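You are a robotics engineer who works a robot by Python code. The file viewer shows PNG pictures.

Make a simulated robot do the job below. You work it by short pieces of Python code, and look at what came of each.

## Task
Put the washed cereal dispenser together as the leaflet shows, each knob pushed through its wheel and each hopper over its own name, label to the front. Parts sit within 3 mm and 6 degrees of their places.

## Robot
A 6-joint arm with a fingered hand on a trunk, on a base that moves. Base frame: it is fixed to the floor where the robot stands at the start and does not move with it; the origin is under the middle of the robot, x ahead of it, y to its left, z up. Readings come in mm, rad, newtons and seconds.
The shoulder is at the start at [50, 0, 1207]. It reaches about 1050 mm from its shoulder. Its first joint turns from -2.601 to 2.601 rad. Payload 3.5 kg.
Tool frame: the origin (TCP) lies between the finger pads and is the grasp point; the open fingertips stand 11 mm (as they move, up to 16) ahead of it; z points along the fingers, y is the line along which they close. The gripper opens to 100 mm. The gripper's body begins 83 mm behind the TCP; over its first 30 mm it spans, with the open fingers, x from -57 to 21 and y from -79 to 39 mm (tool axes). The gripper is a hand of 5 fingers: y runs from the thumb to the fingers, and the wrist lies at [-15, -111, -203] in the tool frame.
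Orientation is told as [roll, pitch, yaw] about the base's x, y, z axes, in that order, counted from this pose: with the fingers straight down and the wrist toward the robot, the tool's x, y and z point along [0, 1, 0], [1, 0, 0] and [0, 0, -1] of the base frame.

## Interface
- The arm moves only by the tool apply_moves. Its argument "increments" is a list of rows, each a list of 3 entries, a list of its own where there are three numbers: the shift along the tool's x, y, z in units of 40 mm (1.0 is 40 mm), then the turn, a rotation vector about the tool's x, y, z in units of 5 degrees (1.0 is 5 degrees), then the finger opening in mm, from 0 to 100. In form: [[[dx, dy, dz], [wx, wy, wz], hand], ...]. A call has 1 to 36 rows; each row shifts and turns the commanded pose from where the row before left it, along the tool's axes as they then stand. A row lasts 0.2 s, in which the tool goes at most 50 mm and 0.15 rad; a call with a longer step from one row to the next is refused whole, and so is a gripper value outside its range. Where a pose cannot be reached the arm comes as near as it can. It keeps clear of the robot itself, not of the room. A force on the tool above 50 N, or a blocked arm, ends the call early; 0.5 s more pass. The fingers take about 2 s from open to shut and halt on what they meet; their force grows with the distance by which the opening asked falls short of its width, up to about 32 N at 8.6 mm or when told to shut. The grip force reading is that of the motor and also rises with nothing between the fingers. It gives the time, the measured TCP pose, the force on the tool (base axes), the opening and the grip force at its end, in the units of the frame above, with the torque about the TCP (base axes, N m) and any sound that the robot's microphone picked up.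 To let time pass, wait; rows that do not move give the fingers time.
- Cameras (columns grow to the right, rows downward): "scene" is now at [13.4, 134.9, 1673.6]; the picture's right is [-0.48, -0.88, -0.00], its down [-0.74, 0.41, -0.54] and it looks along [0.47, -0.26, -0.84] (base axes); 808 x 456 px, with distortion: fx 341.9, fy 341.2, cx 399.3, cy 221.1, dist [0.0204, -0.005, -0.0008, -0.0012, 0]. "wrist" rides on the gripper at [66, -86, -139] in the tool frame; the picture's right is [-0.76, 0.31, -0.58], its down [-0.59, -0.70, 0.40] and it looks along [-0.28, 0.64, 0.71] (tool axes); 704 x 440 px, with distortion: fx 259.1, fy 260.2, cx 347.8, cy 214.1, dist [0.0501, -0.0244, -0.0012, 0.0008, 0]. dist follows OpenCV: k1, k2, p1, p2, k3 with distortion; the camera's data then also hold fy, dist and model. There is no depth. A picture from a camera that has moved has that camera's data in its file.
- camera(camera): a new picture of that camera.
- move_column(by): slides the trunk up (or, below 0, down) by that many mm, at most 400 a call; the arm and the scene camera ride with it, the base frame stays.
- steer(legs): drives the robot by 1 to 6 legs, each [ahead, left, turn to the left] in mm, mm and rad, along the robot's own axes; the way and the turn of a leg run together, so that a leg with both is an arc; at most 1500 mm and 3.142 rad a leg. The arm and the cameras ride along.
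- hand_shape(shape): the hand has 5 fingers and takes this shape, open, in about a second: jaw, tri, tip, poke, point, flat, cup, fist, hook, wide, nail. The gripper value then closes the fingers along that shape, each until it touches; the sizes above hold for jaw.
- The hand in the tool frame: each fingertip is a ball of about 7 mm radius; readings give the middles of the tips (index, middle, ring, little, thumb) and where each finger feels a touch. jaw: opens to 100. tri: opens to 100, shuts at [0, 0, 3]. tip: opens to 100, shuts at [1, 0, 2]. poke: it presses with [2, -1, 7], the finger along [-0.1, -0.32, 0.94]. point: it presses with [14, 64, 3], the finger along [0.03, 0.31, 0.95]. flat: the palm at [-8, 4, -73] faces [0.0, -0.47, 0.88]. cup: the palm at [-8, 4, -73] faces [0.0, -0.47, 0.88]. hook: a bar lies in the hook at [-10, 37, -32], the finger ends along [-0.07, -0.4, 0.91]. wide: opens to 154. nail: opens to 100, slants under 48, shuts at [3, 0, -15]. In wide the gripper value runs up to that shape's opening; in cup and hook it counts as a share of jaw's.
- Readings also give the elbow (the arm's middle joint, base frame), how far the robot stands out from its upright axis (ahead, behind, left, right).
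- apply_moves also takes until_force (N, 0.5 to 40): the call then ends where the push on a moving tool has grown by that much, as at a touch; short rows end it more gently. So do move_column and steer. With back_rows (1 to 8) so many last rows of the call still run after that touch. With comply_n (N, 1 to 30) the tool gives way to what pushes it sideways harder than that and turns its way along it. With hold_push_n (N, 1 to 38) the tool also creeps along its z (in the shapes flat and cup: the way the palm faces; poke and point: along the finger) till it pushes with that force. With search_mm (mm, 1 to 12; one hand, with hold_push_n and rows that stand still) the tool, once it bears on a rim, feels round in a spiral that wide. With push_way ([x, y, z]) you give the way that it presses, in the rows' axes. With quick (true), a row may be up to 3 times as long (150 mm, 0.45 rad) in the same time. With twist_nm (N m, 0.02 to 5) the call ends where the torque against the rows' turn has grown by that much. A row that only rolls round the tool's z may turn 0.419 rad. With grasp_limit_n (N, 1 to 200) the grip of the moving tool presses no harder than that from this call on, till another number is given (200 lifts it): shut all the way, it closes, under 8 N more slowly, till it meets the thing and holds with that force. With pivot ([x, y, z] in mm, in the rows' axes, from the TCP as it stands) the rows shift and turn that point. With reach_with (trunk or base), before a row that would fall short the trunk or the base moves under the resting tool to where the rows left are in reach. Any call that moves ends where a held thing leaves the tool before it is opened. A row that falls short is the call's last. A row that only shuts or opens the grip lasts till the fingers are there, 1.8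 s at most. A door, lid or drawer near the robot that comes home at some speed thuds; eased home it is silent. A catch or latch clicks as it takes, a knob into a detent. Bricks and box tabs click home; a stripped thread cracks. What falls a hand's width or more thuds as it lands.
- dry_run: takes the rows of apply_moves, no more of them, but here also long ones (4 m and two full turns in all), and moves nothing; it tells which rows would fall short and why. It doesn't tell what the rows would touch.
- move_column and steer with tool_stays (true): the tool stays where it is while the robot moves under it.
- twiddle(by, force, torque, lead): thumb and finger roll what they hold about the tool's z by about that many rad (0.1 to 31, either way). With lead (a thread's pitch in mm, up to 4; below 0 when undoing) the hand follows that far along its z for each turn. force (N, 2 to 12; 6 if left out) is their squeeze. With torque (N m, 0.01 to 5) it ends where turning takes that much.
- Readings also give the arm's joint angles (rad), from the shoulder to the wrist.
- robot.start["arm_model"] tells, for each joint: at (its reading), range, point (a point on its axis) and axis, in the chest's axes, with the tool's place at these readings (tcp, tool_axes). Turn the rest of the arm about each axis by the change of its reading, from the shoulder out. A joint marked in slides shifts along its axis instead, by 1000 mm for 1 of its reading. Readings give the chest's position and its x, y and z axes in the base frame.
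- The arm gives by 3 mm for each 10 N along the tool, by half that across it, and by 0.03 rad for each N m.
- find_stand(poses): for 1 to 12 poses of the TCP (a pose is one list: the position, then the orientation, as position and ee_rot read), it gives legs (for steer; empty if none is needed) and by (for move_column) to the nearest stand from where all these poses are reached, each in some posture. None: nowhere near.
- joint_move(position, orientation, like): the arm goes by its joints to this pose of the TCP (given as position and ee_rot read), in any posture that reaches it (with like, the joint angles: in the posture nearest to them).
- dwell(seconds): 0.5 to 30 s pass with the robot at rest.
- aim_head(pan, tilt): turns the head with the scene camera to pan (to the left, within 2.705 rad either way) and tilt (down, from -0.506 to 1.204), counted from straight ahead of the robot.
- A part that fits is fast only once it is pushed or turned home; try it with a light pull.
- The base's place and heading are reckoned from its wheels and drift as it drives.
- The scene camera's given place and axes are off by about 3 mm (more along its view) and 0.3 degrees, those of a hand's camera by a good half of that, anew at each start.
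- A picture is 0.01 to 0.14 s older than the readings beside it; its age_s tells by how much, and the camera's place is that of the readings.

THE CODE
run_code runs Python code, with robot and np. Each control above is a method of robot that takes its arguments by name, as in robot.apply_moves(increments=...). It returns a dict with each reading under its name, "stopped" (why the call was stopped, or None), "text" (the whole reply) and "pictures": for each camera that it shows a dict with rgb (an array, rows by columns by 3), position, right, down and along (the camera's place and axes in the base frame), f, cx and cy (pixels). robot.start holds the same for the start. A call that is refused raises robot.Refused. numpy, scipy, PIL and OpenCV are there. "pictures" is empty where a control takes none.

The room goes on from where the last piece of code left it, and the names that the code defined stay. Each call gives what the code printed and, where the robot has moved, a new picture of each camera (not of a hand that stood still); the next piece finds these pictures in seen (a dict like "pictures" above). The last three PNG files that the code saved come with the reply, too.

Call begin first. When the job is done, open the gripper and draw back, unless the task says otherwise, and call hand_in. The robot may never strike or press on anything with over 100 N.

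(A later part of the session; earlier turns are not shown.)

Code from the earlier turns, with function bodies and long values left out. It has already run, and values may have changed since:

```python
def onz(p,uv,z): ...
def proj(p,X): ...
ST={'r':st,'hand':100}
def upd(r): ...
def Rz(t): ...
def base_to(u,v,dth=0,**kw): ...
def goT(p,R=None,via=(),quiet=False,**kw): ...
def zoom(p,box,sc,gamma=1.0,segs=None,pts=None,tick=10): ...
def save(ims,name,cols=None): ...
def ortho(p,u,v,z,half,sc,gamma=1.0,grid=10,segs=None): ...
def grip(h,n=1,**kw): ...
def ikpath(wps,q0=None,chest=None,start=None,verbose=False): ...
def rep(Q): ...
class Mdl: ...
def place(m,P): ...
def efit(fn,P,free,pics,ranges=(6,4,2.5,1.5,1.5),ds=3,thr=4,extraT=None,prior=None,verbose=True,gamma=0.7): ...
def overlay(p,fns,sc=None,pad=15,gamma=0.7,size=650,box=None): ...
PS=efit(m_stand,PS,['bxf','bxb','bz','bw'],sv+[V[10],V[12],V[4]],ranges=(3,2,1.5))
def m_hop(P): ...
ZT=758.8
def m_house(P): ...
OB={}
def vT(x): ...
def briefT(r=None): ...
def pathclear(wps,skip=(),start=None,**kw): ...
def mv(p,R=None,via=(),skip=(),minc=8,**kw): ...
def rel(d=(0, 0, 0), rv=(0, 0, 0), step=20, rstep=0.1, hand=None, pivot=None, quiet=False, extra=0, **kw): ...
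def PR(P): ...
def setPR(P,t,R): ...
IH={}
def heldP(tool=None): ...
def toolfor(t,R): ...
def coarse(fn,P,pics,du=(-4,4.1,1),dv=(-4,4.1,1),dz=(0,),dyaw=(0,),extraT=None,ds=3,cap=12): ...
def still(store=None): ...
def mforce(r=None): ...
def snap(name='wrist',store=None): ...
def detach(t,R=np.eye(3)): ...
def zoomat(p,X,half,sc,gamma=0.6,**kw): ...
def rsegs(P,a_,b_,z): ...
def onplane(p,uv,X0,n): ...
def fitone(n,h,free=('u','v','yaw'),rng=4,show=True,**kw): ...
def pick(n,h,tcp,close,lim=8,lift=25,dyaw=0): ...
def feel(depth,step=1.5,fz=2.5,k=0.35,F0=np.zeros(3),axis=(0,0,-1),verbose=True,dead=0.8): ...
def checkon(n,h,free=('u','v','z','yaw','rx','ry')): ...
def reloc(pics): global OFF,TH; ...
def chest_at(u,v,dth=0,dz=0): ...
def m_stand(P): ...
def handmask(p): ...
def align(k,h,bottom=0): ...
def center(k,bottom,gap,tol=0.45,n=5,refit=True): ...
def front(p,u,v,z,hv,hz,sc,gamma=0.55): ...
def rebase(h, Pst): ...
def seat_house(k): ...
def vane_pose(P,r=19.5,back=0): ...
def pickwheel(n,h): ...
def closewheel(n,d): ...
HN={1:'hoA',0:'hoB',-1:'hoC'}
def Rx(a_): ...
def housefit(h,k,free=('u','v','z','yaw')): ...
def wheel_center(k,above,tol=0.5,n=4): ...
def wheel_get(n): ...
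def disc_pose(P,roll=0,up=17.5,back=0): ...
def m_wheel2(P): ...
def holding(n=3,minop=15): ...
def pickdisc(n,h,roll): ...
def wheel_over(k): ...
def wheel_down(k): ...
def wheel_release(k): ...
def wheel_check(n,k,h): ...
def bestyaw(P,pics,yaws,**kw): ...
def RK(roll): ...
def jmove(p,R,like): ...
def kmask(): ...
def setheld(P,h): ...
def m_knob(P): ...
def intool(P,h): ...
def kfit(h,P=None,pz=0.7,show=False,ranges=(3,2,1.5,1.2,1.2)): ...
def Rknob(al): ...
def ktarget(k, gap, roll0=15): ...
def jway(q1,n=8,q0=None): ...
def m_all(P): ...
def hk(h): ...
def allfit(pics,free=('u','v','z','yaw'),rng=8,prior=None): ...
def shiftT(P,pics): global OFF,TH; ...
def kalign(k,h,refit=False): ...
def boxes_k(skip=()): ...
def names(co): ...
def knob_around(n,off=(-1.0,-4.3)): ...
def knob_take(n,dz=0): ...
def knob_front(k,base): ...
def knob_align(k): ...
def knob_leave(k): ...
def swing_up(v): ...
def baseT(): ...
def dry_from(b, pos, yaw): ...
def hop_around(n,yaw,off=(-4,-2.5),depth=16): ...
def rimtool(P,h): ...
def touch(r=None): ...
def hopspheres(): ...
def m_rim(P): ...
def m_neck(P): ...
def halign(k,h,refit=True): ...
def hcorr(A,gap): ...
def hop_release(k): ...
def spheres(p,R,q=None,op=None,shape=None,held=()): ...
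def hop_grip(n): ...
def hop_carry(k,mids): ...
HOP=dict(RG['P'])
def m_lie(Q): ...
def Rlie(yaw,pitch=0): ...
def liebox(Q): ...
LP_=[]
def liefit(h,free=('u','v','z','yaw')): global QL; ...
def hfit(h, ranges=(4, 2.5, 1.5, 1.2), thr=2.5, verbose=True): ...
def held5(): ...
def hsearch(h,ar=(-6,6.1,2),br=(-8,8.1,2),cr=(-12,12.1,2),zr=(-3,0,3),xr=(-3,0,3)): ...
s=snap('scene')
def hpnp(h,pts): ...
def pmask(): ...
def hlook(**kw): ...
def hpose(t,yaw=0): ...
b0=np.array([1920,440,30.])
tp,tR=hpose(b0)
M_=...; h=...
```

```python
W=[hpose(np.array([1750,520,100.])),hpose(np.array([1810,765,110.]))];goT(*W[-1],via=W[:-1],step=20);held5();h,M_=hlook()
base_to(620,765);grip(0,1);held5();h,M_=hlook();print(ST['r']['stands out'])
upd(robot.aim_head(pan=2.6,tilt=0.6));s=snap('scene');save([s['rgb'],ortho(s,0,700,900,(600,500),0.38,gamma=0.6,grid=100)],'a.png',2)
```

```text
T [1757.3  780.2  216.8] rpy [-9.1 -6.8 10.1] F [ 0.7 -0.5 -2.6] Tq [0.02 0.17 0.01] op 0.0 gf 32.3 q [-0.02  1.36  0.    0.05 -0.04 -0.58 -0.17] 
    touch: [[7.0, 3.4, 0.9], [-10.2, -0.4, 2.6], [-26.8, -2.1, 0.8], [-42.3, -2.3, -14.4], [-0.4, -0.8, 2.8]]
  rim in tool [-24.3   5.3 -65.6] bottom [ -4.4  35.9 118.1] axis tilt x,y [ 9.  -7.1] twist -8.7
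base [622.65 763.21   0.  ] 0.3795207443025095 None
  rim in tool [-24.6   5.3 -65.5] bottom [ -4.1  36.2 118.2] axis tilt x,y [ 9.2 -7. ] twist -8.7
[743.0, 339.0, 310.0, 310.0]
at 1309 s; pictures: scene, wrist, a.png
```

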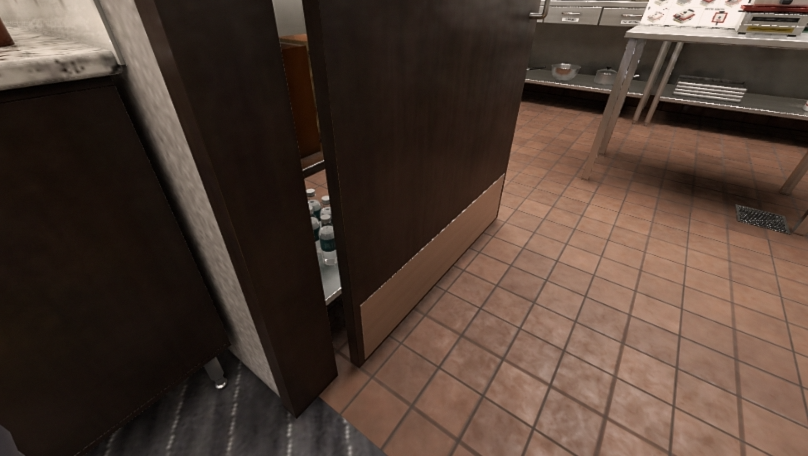

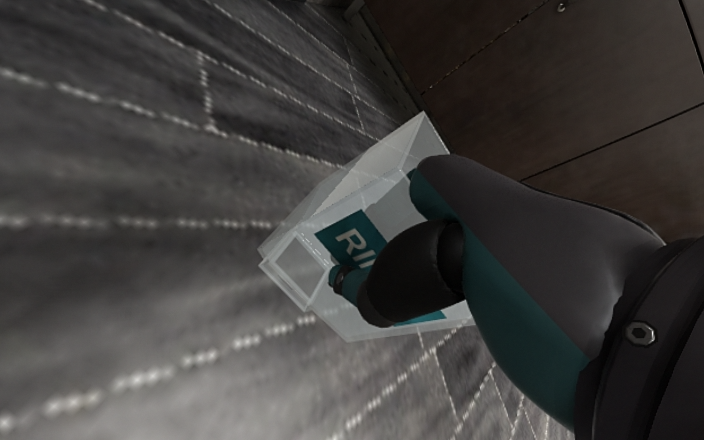

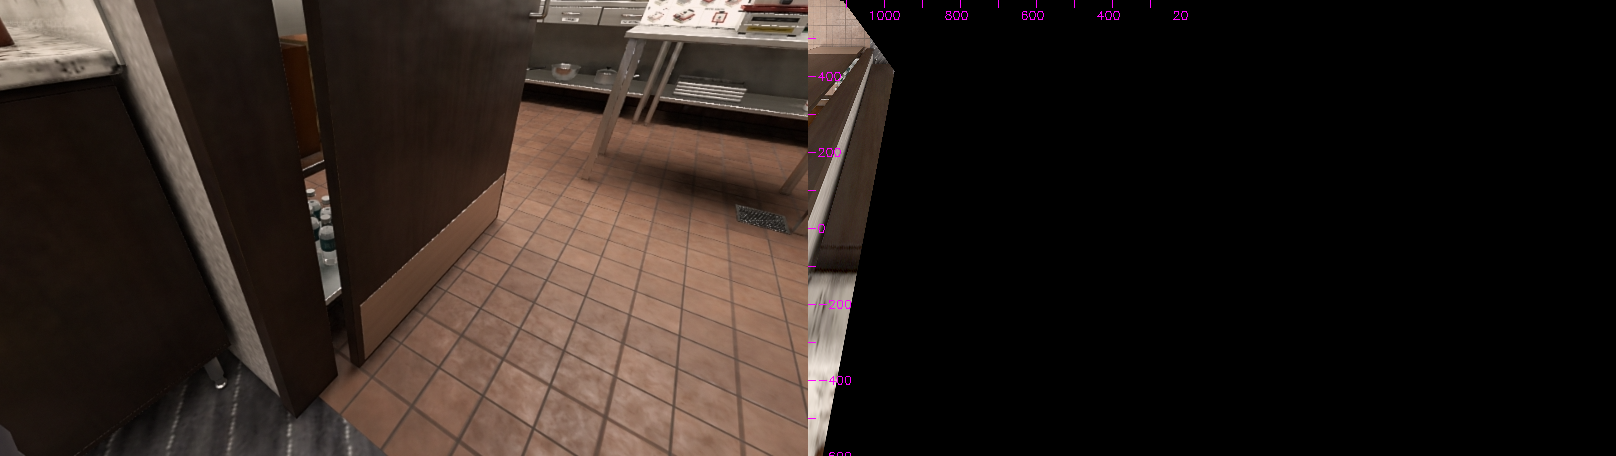

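```python
print('door frame corner (was about 0,1225)',onz(s,(296,416),0),'counter leg',onz(s,(221,386),0))
upd(robot.aim_head(pan=-0.5,tilt=0.9))
base_to(195,765);grip(0,1);held5()
upd(robot.move_column(by=350));upd(robot.move_column(by=345));grip(0,1);held5();print(ST['r']['trunk travel left (down, up)']);h,M_=hlook();briefT()
s=snap('scene');save([ortho(s,850,150,ZT,(400,400),1.0,gamma=1,grid=50)],'a.png',1)
```

```text
door frame corner (was about 0,1225) [   6.63 1229.66    0.  ] counter leg [-247.19 1154.28    0.  ]
base [200.67 764.16   0.  ] 0.5514080828417566 None
[-705.0, 5.0]
  rim in tool [-27.5   4.7 -62.1] bottom [  1.2  36.7 120.2] axis tilt x,y [11.6 -6.7] twist -8.3
T [906.  788.9 911.3] rpy [-9.  -6.9 10.2] F [-0.8 -0.5 -2.9] Tq [0.02 0.16 0.  ] op 0.0 gf 31.5 q [-0.02  1.36  0.    0.05 -0.03 -0.58 -0.18] 
    mean force: [0.18, 0.13, -2.36]
    touch: [[5.9, 2.3, 1.0], [-10.9, 0.5, 2.7], [-27.0, -2.3, 0.8], [-41.6, -2.0, -13.0], [-0.5, -0.9, 3.3]]
at 1325 s; pictures: scene, wrist, a.png
```

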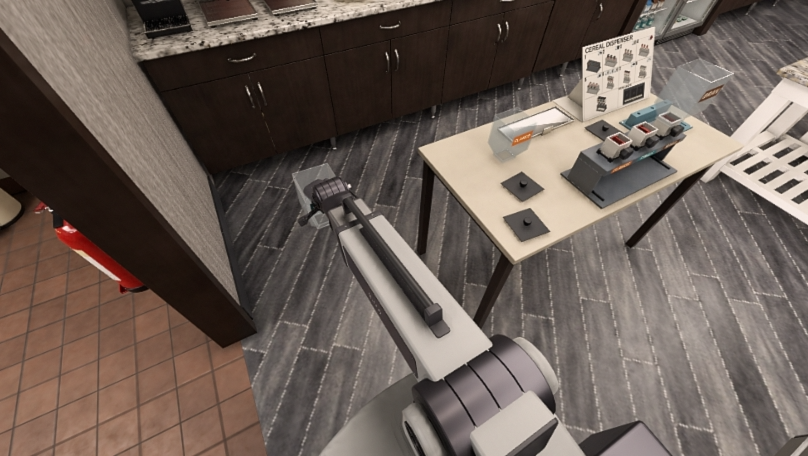

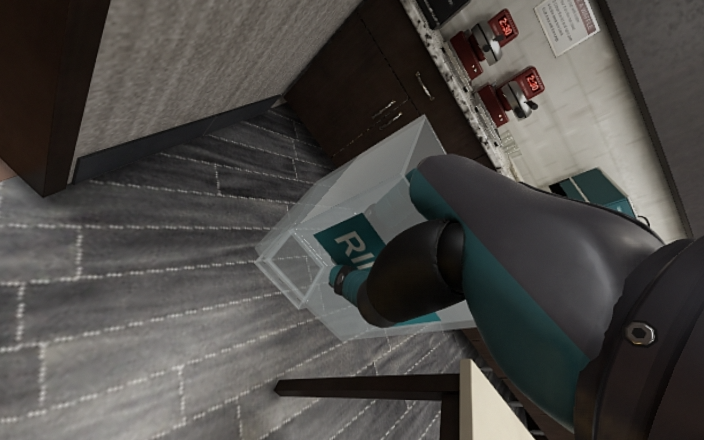

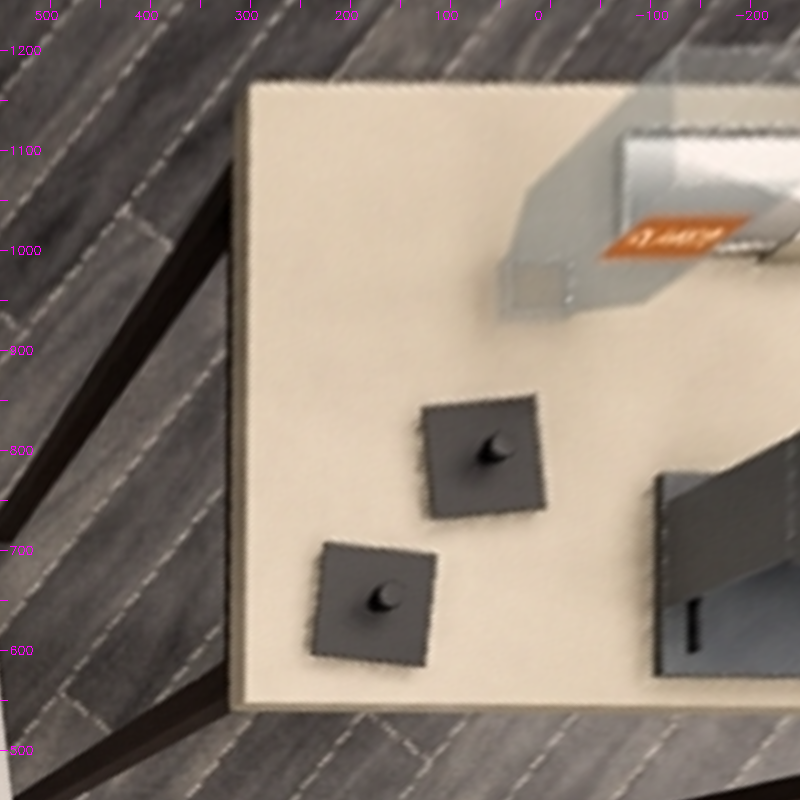

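```python
tp,tR=hpose(np.array([930,765,1005.]));goT(tp,tR,step=15,rstep=0.04);held5()
base_to(190,350);grip(0,1);held5();h,M_=hlook()
base_to(-20,-40);grip(0,1);held5();h,M_=hlook()
upd(robot.aim_head(pan=-0.3,tilt=0.85));s=snap('scene')
Pa=coarse(m_all,PS,[s],(-30,30.1,2),(-30,30.1,2),dyaw=(-1,0,1),ds=5);Pa=efit(m_all,Pa,['u','v','yaw'],[s],ranges=(2,1.5,1.2),ds=4)
save([overlay(s,m_all(Pa),size=900)],'a.png',1)
```

```text
T [ 876.7  778.8 1120. ] rpy [-11.8  -6.8  10.1] F [ 0.4 -0.5 -2.3] Tq [0.01 0.19 0.  ] op 0.0 gf 32.5 q [-0.02  1.77  0.    0.02 -0.07 -0.98 -0.19] 
    touch: [[5.6, 3.5, 0.1], [-10.9, -0.6, 3.3], [-27.4, -2.5, -0.1], [-41.2, -1.5, -14.7], [-0.8, -0.7, 3.0]]
base [186.39 364.85   0.  ] 0.5514080828417566 None
  rim in tool [-27.9   4.3 -62. ] bottom [  1.9  37.4 119.9] axis tilt x,y [12.  -6.3] twist -8.2
base [-13.92 -45.01   0.  ] 0.3222249647894271 None
  rim in tool [-28.3   4.4 -61.6] bottom [  2.6  37.  120.3] axis tilt x,y [12.4 -6.5] twist -8.3
{'u': 678.4, 'v': -292.8, 'yaw': -0.4} n 652 med 0.36 in 0.67
at 1336 s; pictures: scene, wrist, a.png
```

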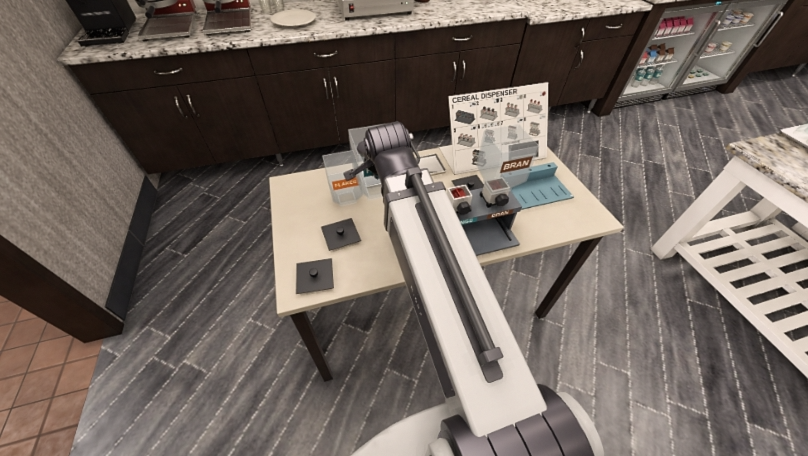

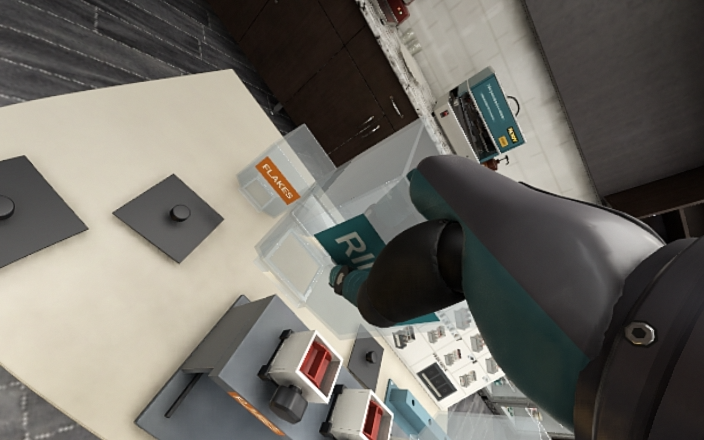

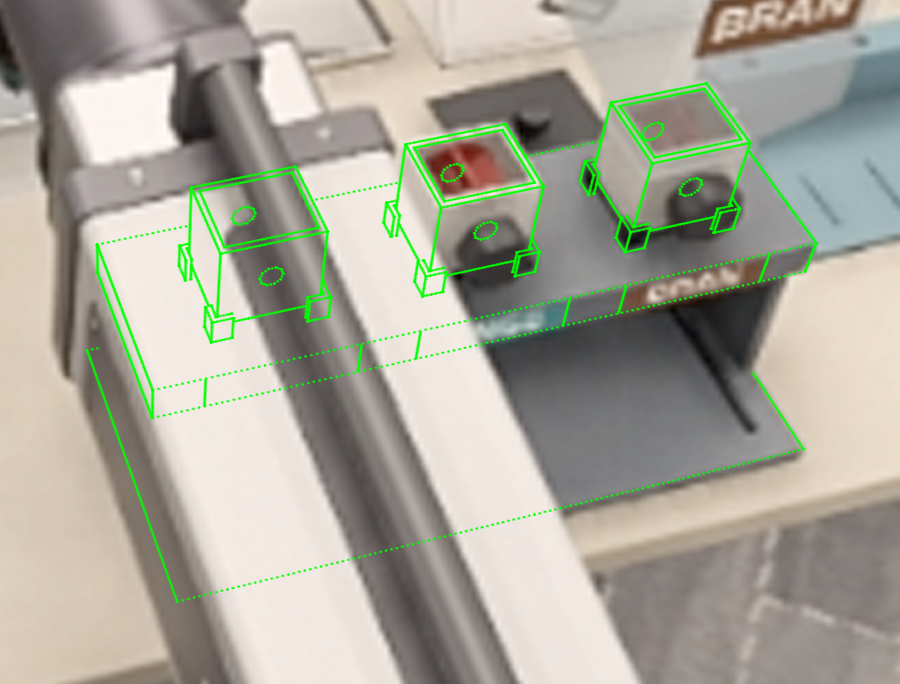

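```python
h=still();h['mask']=pmask()
Pa=efit(m_all,coarse(m_all,Pa,[h],(-8,8.1,1),(-8,8.1,1),dyaw=(-0.5,0,0.5)),['u','v','yaw'],[h],ranges=(2.5,1.5,1.2));shiftT(Pa,[h])
im0=overlay(h,m_all(PS),size=700)
ST['held']=hopspheres()
W=[hpose(np.array([686,-168,1000.])),hpose(np.array([686,-260,990.]))]
print(pathclear(W,held=ST['held']));rep(ikpath(W+[hpose(np.array([686,-293.5,953.]))]).round(2))
mv(*W[-1],via=W[:-1],step=15,rstep=0.04);held5()
h=still();h['mask']=pmask();M_=hfit(h)
Pa=efit(m_all,coarse(m_all,PS,[h],(-5,5.1,1),(-5,5.1,1)),['u','v','yaw'],[h],ranges=(2.5,1.5,1.2))
save([im0,overlay(h,[m_all(Pa),M_],size=900)],'a.png',2)
```

```text
{'u': 678.0, 'v': -292.9, 'yaw': -0.5} n 603 med 0.33 in 0.77
(24.0, 'hoB', [-20.0, 12.0, 113.0], [633.0, -245.0, 1103.0])
end [ 0.48  1.66  0.    0.03  0.34 -0.94 -0.79] min [ 0.04  1.66  0.    0.   -0.02 -0.99 -0.79] max [ 0.48  1.77  0.    0.03  0.34 -0.94 -0.26] ok False
Traceback (most recent call last):
  File "code202", line 7, in <module>
    mv(*W[-1],via=W[:-1],step=15,rstep=0.04);held5()
    ~~^^^^^^^^^^^^^^^^^^^^^^^^^^^^^^^^^^^^^^
  File "code34", line 77, in mv
    return goT(p,R,via=via,**kw)
  File "code9", line 29, in goT
    r=go(T2B(*p),None if R is None else Rz(TH)@R,via=v,quiet=True,**kw)
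  File "code6", line 31, in go
    if 'would fall short' in t: raise RuntimeError(t)
                                ^^^^^^^^^^^^^^^^^^^^^
RuntimeError: would fall short: row 2 (row 2: joint 3 at its end (1 is at the shoulder); short by 42.0 mm and 0.0 rad; another posture of the arm reaches the last pose; with reach_with the robot looks for a place from which the rows are in reach)
at 1337 s; pictures: scene, wrist
```

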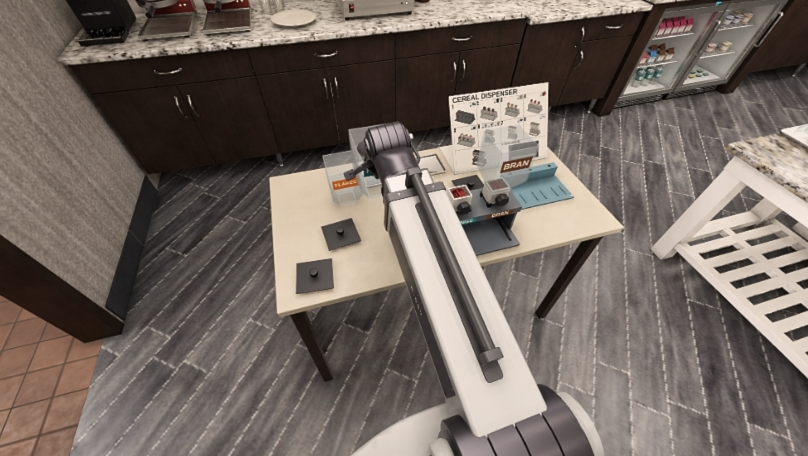

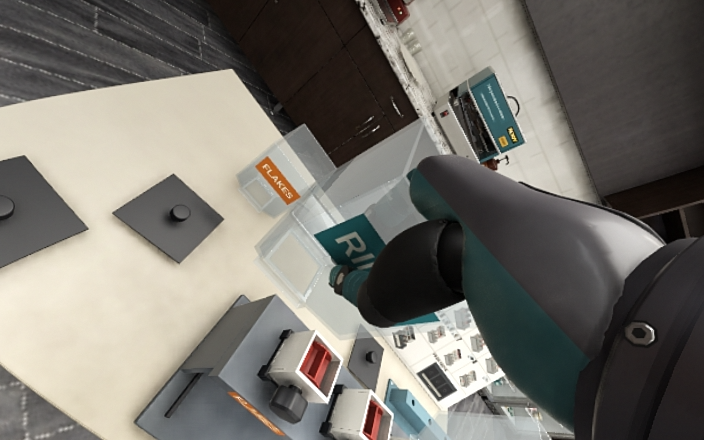

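```python
base_to(-70,-45);grip(0,1);held5()
W=[hpose(np.array([700,-168,1000.])),hpose(np.array([686,-255,992.]))]
print(pathclear(W,held=ST['held']));rep(ikpath(W+[hpose(np.array([686,-293.5,953.]))]).round(2))
mv(*W[-1],via=W[:-1],step=15,rstep=0.04);held5()
h=still();h['mask']=pmask();M_=hfit(h)
Pa=efit(m_all,coarse(m_all,PS,[h],(-6,6.1,1),(-6,6.1,1),dyaw=(-0.5,0,0.5)),['u','v','yaw'],[h],ranges=(2.5,1.5,1.2))
save([overlay(h,[m_all(Pa),M_],size=1100)],'a.png',1)
```

```text
base [-68.73 -48.75   0.  ] 1.184871635222523 None
(26.0, 'hoB', [-20.0, 12.0, 113.0], [633.0, -240.0, 1105.0])
end [ 0.44  1.65  0.    0.09  0.31 -0.92 -0.75] min [ 0.05  1.65  0.    0.03 -0.02 -0.97 -0.75] max [ 0.44  1.76  0.    0.09  0.31 -0.92 -0.26] ok True
T [ 630.9 -240.7 1104.6] rpy [-12.8  -6.7  10. ] F [-1.   0.2 -2.7] Tq [ 0.05  0.14 -0.02] op 0.0 gf 32.2 q [ 0.37  1.72  0.    0.08  0.24 -0.96 -0.65] 
    touch: [[7.0, 3.1, 1.1], [-10.9, 0.9, 4.2], [-28.3, -2.0, 0.2], [-42.2, -1.8, -13.7], [-0.3, -1.0, 2.8]]
{'x': -0.1, 'y': 0.0, 'zz': 0.1, 'a': -0.2, 'b': 0.2, 'c': -0.1} n 409 med 0.17 in 0.83
  rim in tool [-28.6   4.3 -61.4] bottom [  3.   37.4 120.2] axis tilt x,y [12.5 -6.3] twist -8.2
{'u': 689.6, 'v': -293.1, 'yaw': -0.0} n 971 med 0.32 in 0.75
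at 1343 s; pictures: scene, wrist, a.png
```

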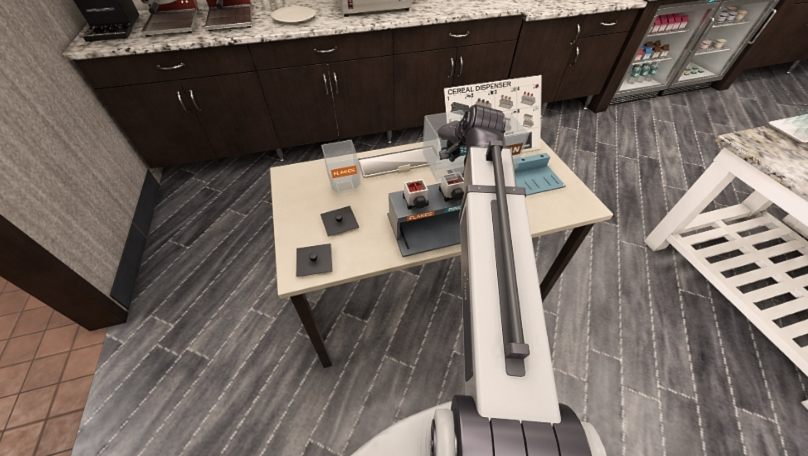

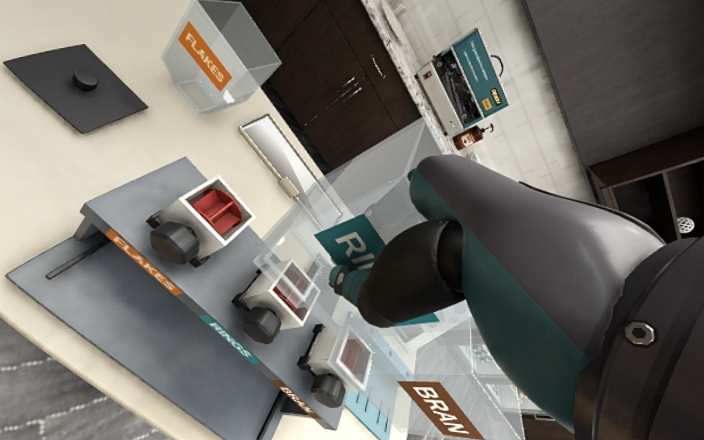

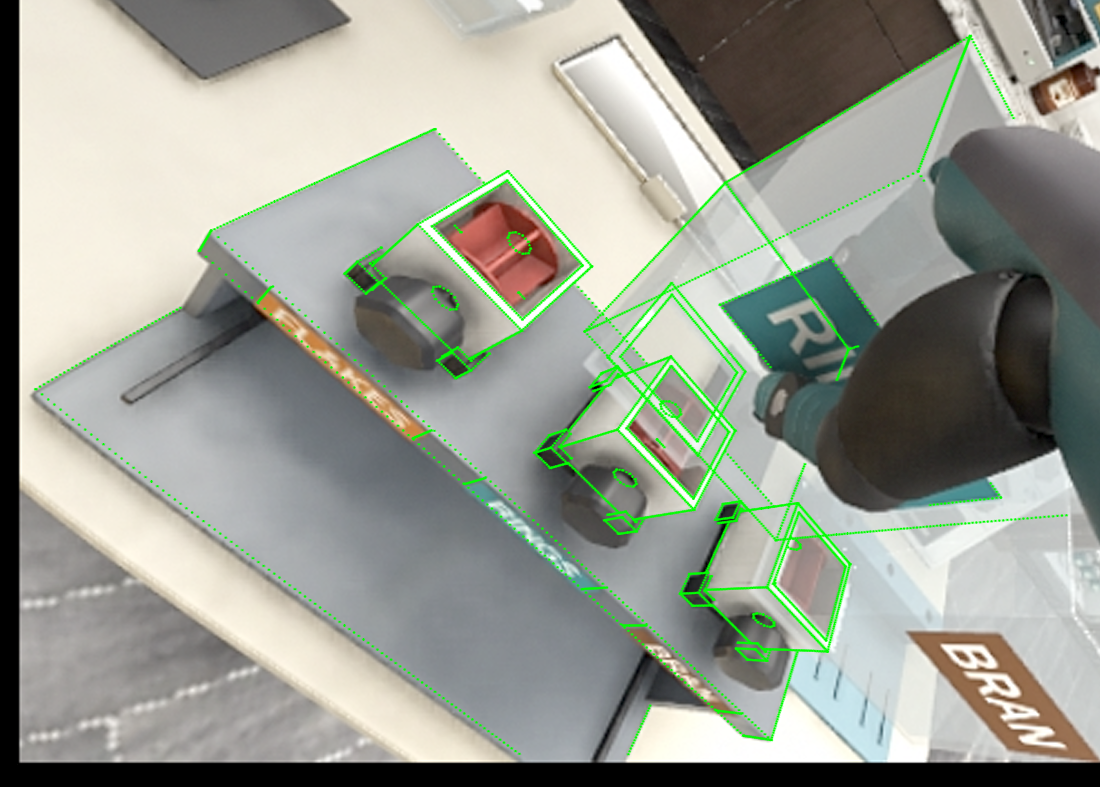

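```python
shiftT(Pa,[h])
_mhop=m_hop
def m_hop(P):
    S_,T_=_mhop(P)
    if 'sa' not in P: return S_,T_
    m=Mdl();B_=m.rect(-P['sa'],P['sa'],-P['sb'],P['sb'],0);U_=m.rect(-P['sa'],P['sa'],-P['sb'],P['sb'],P['sz']);m.loop(B_);m.S+=list(zip(B_,U_))
    m.S+=list(zip(U_,m.rect(-P['a'],P['a'],-P['b'],P['b'],P['hs'])))
    return np.vstack([S_,place(m,P)[0]]),T_
def m_lie2(Q):
    a_=np.radians(Q['yaw']);z=np.array([-np.cos(a_),-np.sin(a_),0]);x=np.array([0,0,-1.]);R=np.array([x,np.cross(z,x),z]).T
    return m_hop(setPR(dict(HOP,sa=Q['sa'],sb=Q['sb'],sz=Q['sz']),np.array([Q['u'],Q['v'],Q['z']])-z*HOP['H'],R))
ims=[]
for p_ in LP_:
    Q=efit(m_lie,dict(u=1836.7,v=379.9,z=53.7,yaw=60.7),['u','v','z','yaw'],[p_],ranges=(2,1.5,1.2),ds=3,verbose=False)
    Q=efit(m_lie2,dict(Q,sa=29.5,sb=33.5,sz=11),['sa','sb','sz'],[p_],ranges=(2,1.5,1.2),ds=1.5)
    a_=np.radians(Q['yaw']);c=proj(p_,np.array([Q['u']+165*np.cos(a_),Q['v']+165*np.sin(a_),55]))[0];box=np.r_[c-45,c+45].astype(int)
    ims+=[overlay(p_,m_lie2(Q),box=box,sc=8)]
save(ims,'a.png',2)
```

```text
{'sa': 30.6, 'sb': 33.7, 'sz': 12.8} n 906 med 0.22 in 0.79
{'sa': 30.4, 'sb': 34.2, 'sz': 13.1} n 1008 med 0.25 in 0.85
at 1343 s; pictures: a.png
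```

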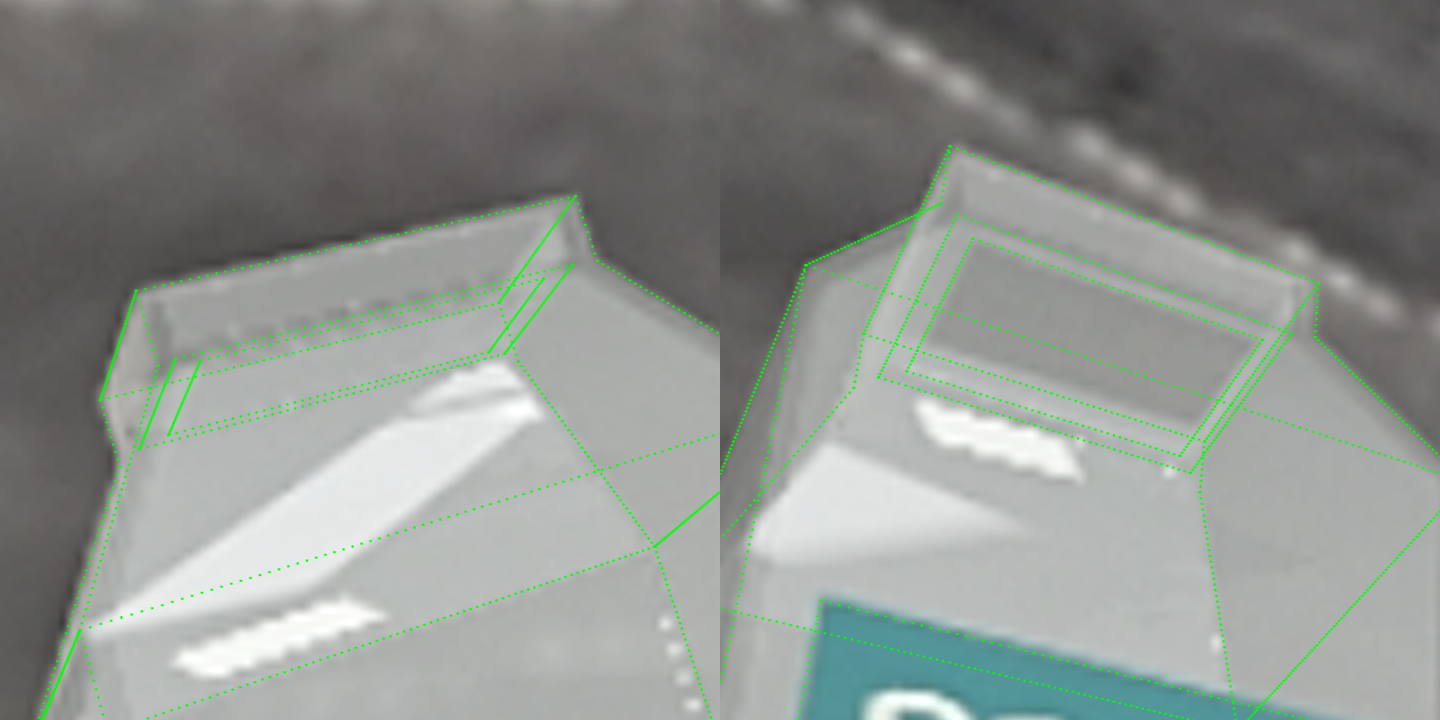

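```python
HOP.update(sa=30.2,sb=34.0,sz=13);IH['P']=dict(HOP);IH['f']=m_hop
def halign2(k,h):
    h['mask']=pmask();M_=hfit(h,ranges=(2.5,1.5,1.2,1.2),verbose=False);Ph=heldP(h['tool'])
    P=coarse(m_all,PS,[h],(-4,4.1,1),(-4,4.1,1));Pa=efit(m_all,P,['u','v','z','yaw'],[h],ranges=(2.5,1.5,1.2,1.2));t,R=PR(Pa);Q=OB[HN[k]][1];Q=setPR(Q,t+R@(PR(Q)[0]-PR(PS)[0]),R)
    Q0=dict(Q);Q=efit(m_house,Q,['u','v'],[h],ranges=(1.5,1.2),ds=1.5,thr=6,verbose=False,extraT=m_stand(Pa)[1])
    d=PR(Q)[0]-PR(Ph)[0];dy=(Q['yaw']-Ph['yaw']+180)%360-180
    print('house vs stand',round(Q['u']-Q0['u'],1),round(Q['v']-Q0['v'],1),'| to go',d.round(1),'yaw',round(dy,1),'tilt',round(Ph['rx'],1),round(Ph['ry'],1))
    c=proj(h,PR(Q)[0])[0];box=np.r_[c-50,c+50].astype(int)
    return dict(d=d,dy=dy,P=Ph,Q=Q,im=overlay(h,[m_rim(Q),m_hop(Ph)],box=box,sc=8,gamma=1.0),raw=zoom(h,tuple(box),8,1.3,tick=0))
def hcorr2(A,gap,bias=(0,0)):
    d=A['d']+np.array([bias[0],bias[1],gap]);rv=np.array([-A['P']['rx'],-A['P']['ry'],A['dy']]);rv[np.abs(rv)<0.35]=0
    rel(d,rv,step=6,rstep=0.02,quiet=True,pivot=PR(A['P'])[0] if rv.any() else None)
tp,tR=hpose(np.array([686.2,-292,979.]));mv(tp,tR,step=8,rstep=0.03,quiet=True,minc=6);held5()
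h=still();A=halign2(0,h);save([A['im'],A['raw']],'a.png',2)
```

```text
rim in tool [-28.5   3.9 -61.6] bottom [  3.1  37.7 119.9] axis tilt x,y [12.6 -6.1] twist -8.2
{'u': 684.4, 'v': -293.9, 'z': 899.3, 'yaw': -0.1} n 1038 med 0.32 in 0.74
house vs stand 0.3 0.4 | to go [ -3.2  -2.9 -15.2] yaw -0.2 tilt 0.2 -0.1
at 1345 s; pictures: scene, wrist, a.png
```

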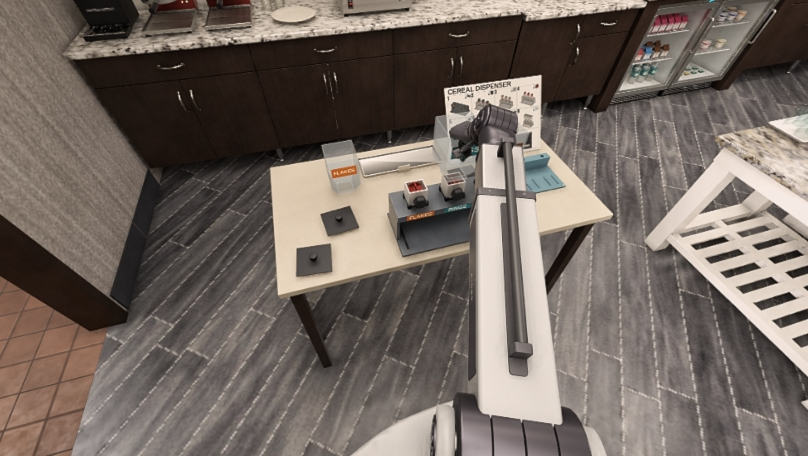

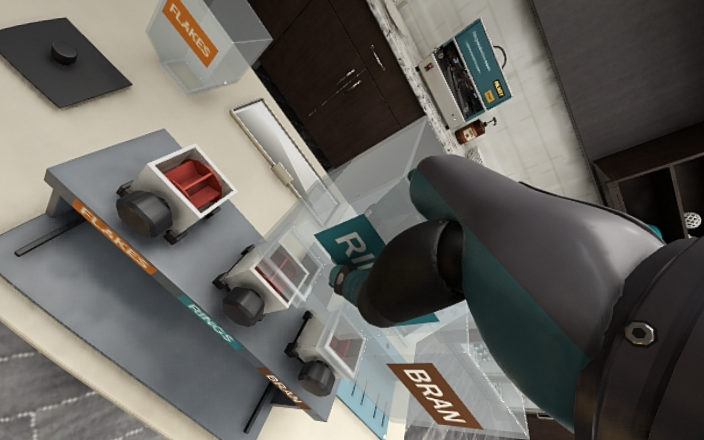

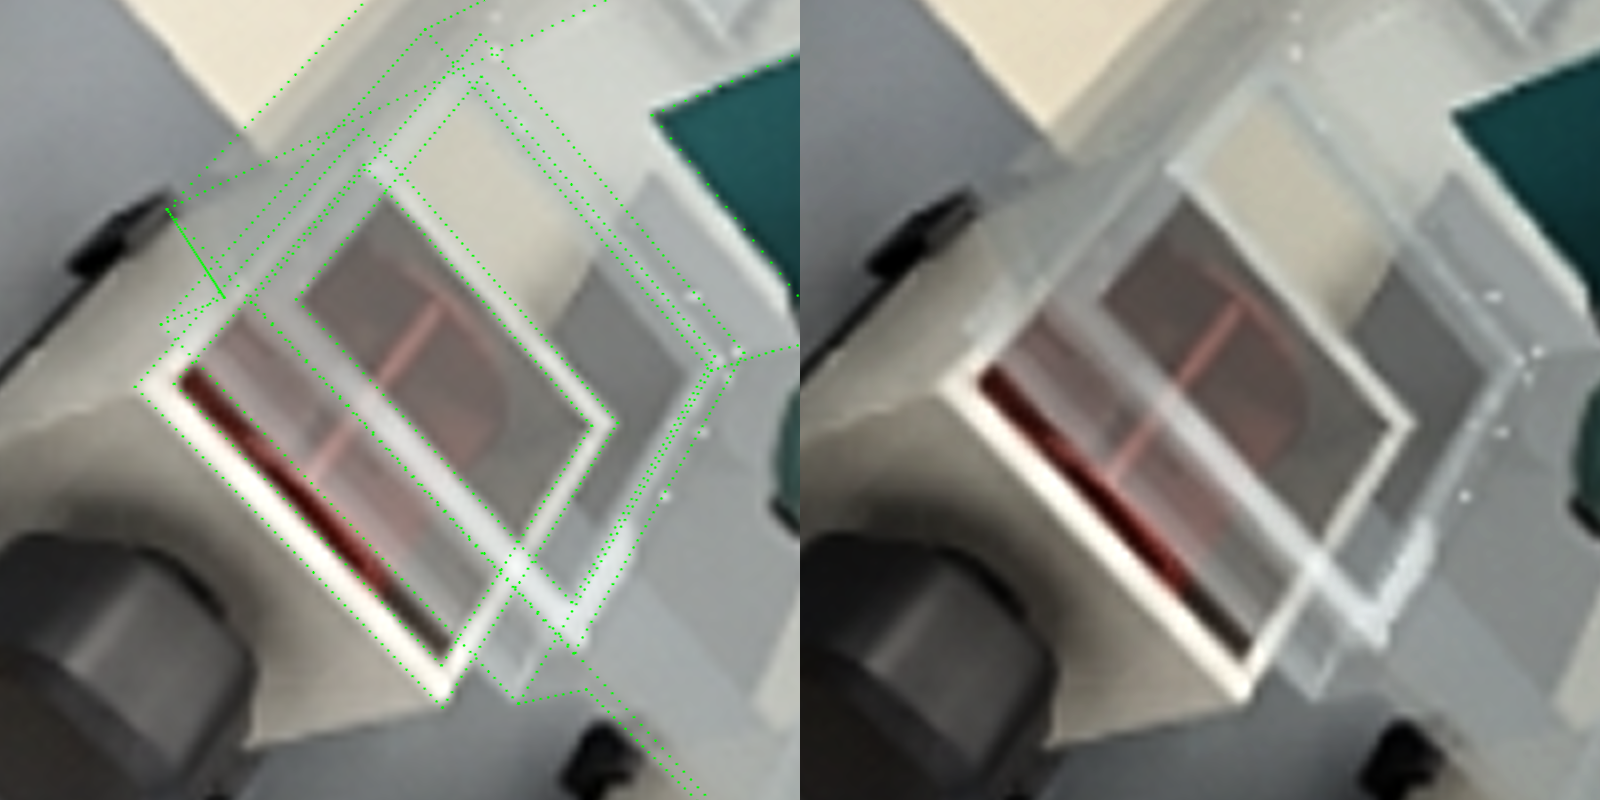

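```python
hcorr2(A,6);held5();h=still();A=halign2(0,h)
hcorr2(A,2.8);held5();h=still();A=halign2(0,h);print(mforce().round(2),vT(ST['r']['wrist_torque']).round(2));save([A['im'],A['raw']],'a.png',2)
```

```text
rim in tool [-28.8   4.2 -61.5] bottom [  3.   37.6 120.1] axis tilt x,y [12.6 -6.2] twist -8.1
{'u': 683.8, 'v': -293.8, 'z': 900.8, 'yaw': -0.1} n 1003 med 0.32 in 0.73
house vs stand 0.2 0.4 | to go [-0.5  1.2 -5.5] yaw -0.3 tilt 0.3 -0.0
  rim in tool [-28.9   4.5 -61.4] bottom [  3.5  37.3 120.2] axis tilt x,y [12.7 -6.4] twist -7.9
{'u': 684.6, 'v': -294.1, 'z': 899.8, 'yaw': -0.1} n 989 med 0.31 in 0.73
house vs stand 0.3 0.6 | to go [ 0.1 -0.6 -2.9] yaw -0.4 tilt 0.2 0.2
[-0.07 -0.02 -2.47] [0.06 0.15 0.05]
at 1347 s; pictures: scene, wrist, a.png
```

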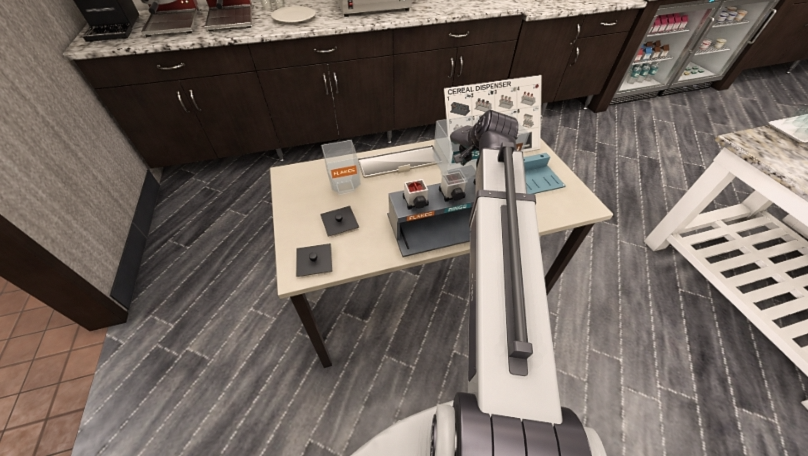

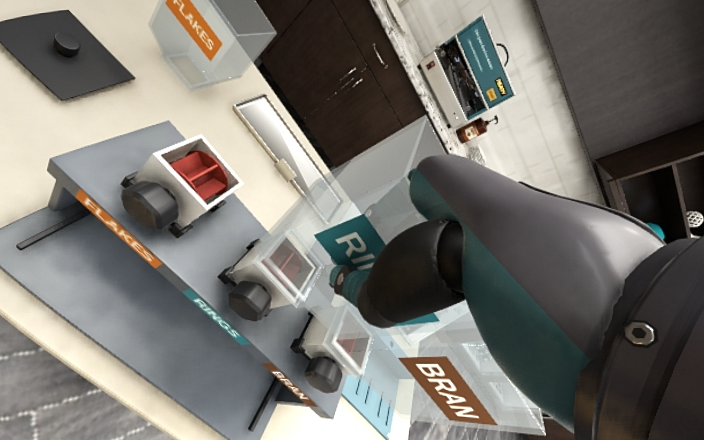

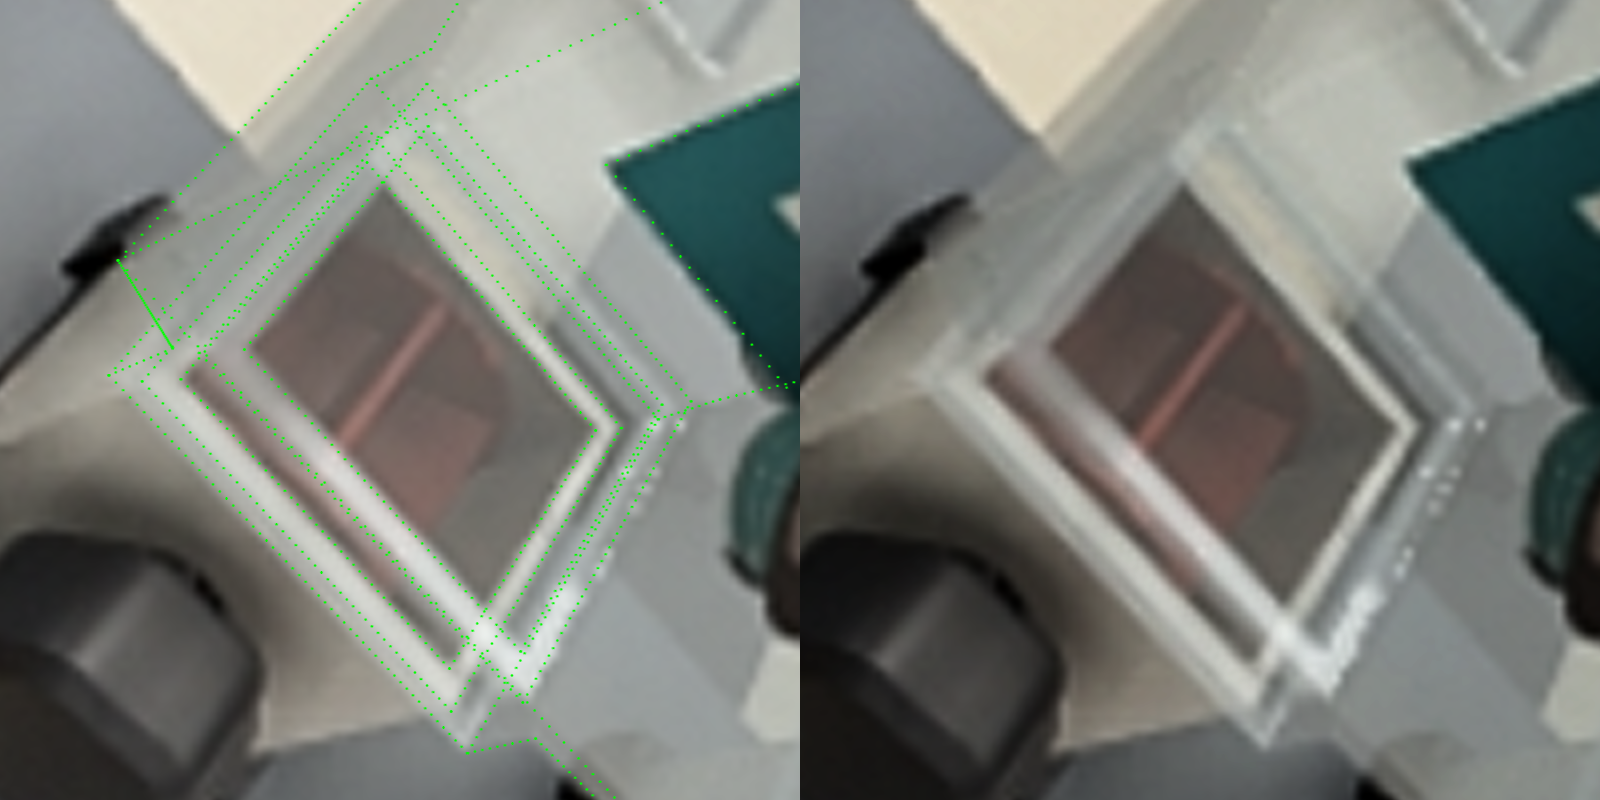

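```python
F0=np.array([0,0,-2.45])
rel((-0.1,-0.5,0),quiet=True)
d_,ok=feel(8,step=0.7,fz=0.9,F0=F0,dead=0.7);print(d_,ok)
h=still();A=halign2(0,h);save([A['im'],A['raw']],'a.png',2)
```

```text
0.7 [ 631.5 -280.2 1081.2] F [-0.4  0.1  0.1] Tq [0.01 0.12 0.02] op 0.0 
1.4 [ 630.4 -280.8 1081.2] F [ 0.1  0.3 -0.3] Tq [ 0.05  0.15 -0.03] op 0.0 
2.1 [ 629.4 -278.2 1078.9] F [ 0.3  0.  -0.1] Tq [0.04 0.16 0.  ] op 0.0 
2.8 [ 630.4 -279.3 1079.1] F [0.1 0.2 0.1] Tq [0.08 0.13 0.  ] op 0.0 
3.5 [ 629.3 -279.3 1077.5] F [0.1 0.1 0.2] Tq [0.04 0.14 0.01] op 0.0 
4.2 [ 629.3 -279.3 1077.6] F [ 0.1 -0.2 -0. ] Tq [ 0.02  0.14 -0.01] op 0.0 
4.9 [ 629.  -279.8 1074.8] F [ 0.1 -0.1 -0.1] Tq [0.03 0.13 0.  ] op 0.0 
5.6 [ 630. -279. 1076.] F [-0.2 -0.1 -0.1] Tq [0.03 0.14 0.03] op 0.0 
6.3 [ 628.5 -280.  1073.8] F [-0.  -0.2  0. ] Tq [ 0.06  0.12 -0.01] op 0.0 
7.0 [ 628.5 -280.1 1073.8] F [ 0.1 -0.  -0.2] Tq [0.03 0.15 0.01] op 0.0 
7.7 [ 629.5 -279.6 1073.3] F [-0.  -0.   0.1] Tq [0.03 0.14 0.  ] op 0.0 
8.0 [ 629.5 -279.6 1073.3] F [ 0.1 -0.  -0.5] Tq [-0.    0.15 -0.04] op 0.0 
8.0 True
  rim in tool [-28.4   3.8 -61.5] bottom [  2.6  38.  120.1] axis tilt x,y [12.5 -6. ] twist -8.6
{'u': 684.6, 'v': -294.1, 'z': 900.5, 'yaw': -0.1} n 954 med 0.31 in 0.75
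house vs stand 0.1 0.0 | to go [ 0.2 -0.9  5.4] yaw 0.1 tilt 0.2 -0.3
at 1362 s; pictures: scene, wrist, a.png
```

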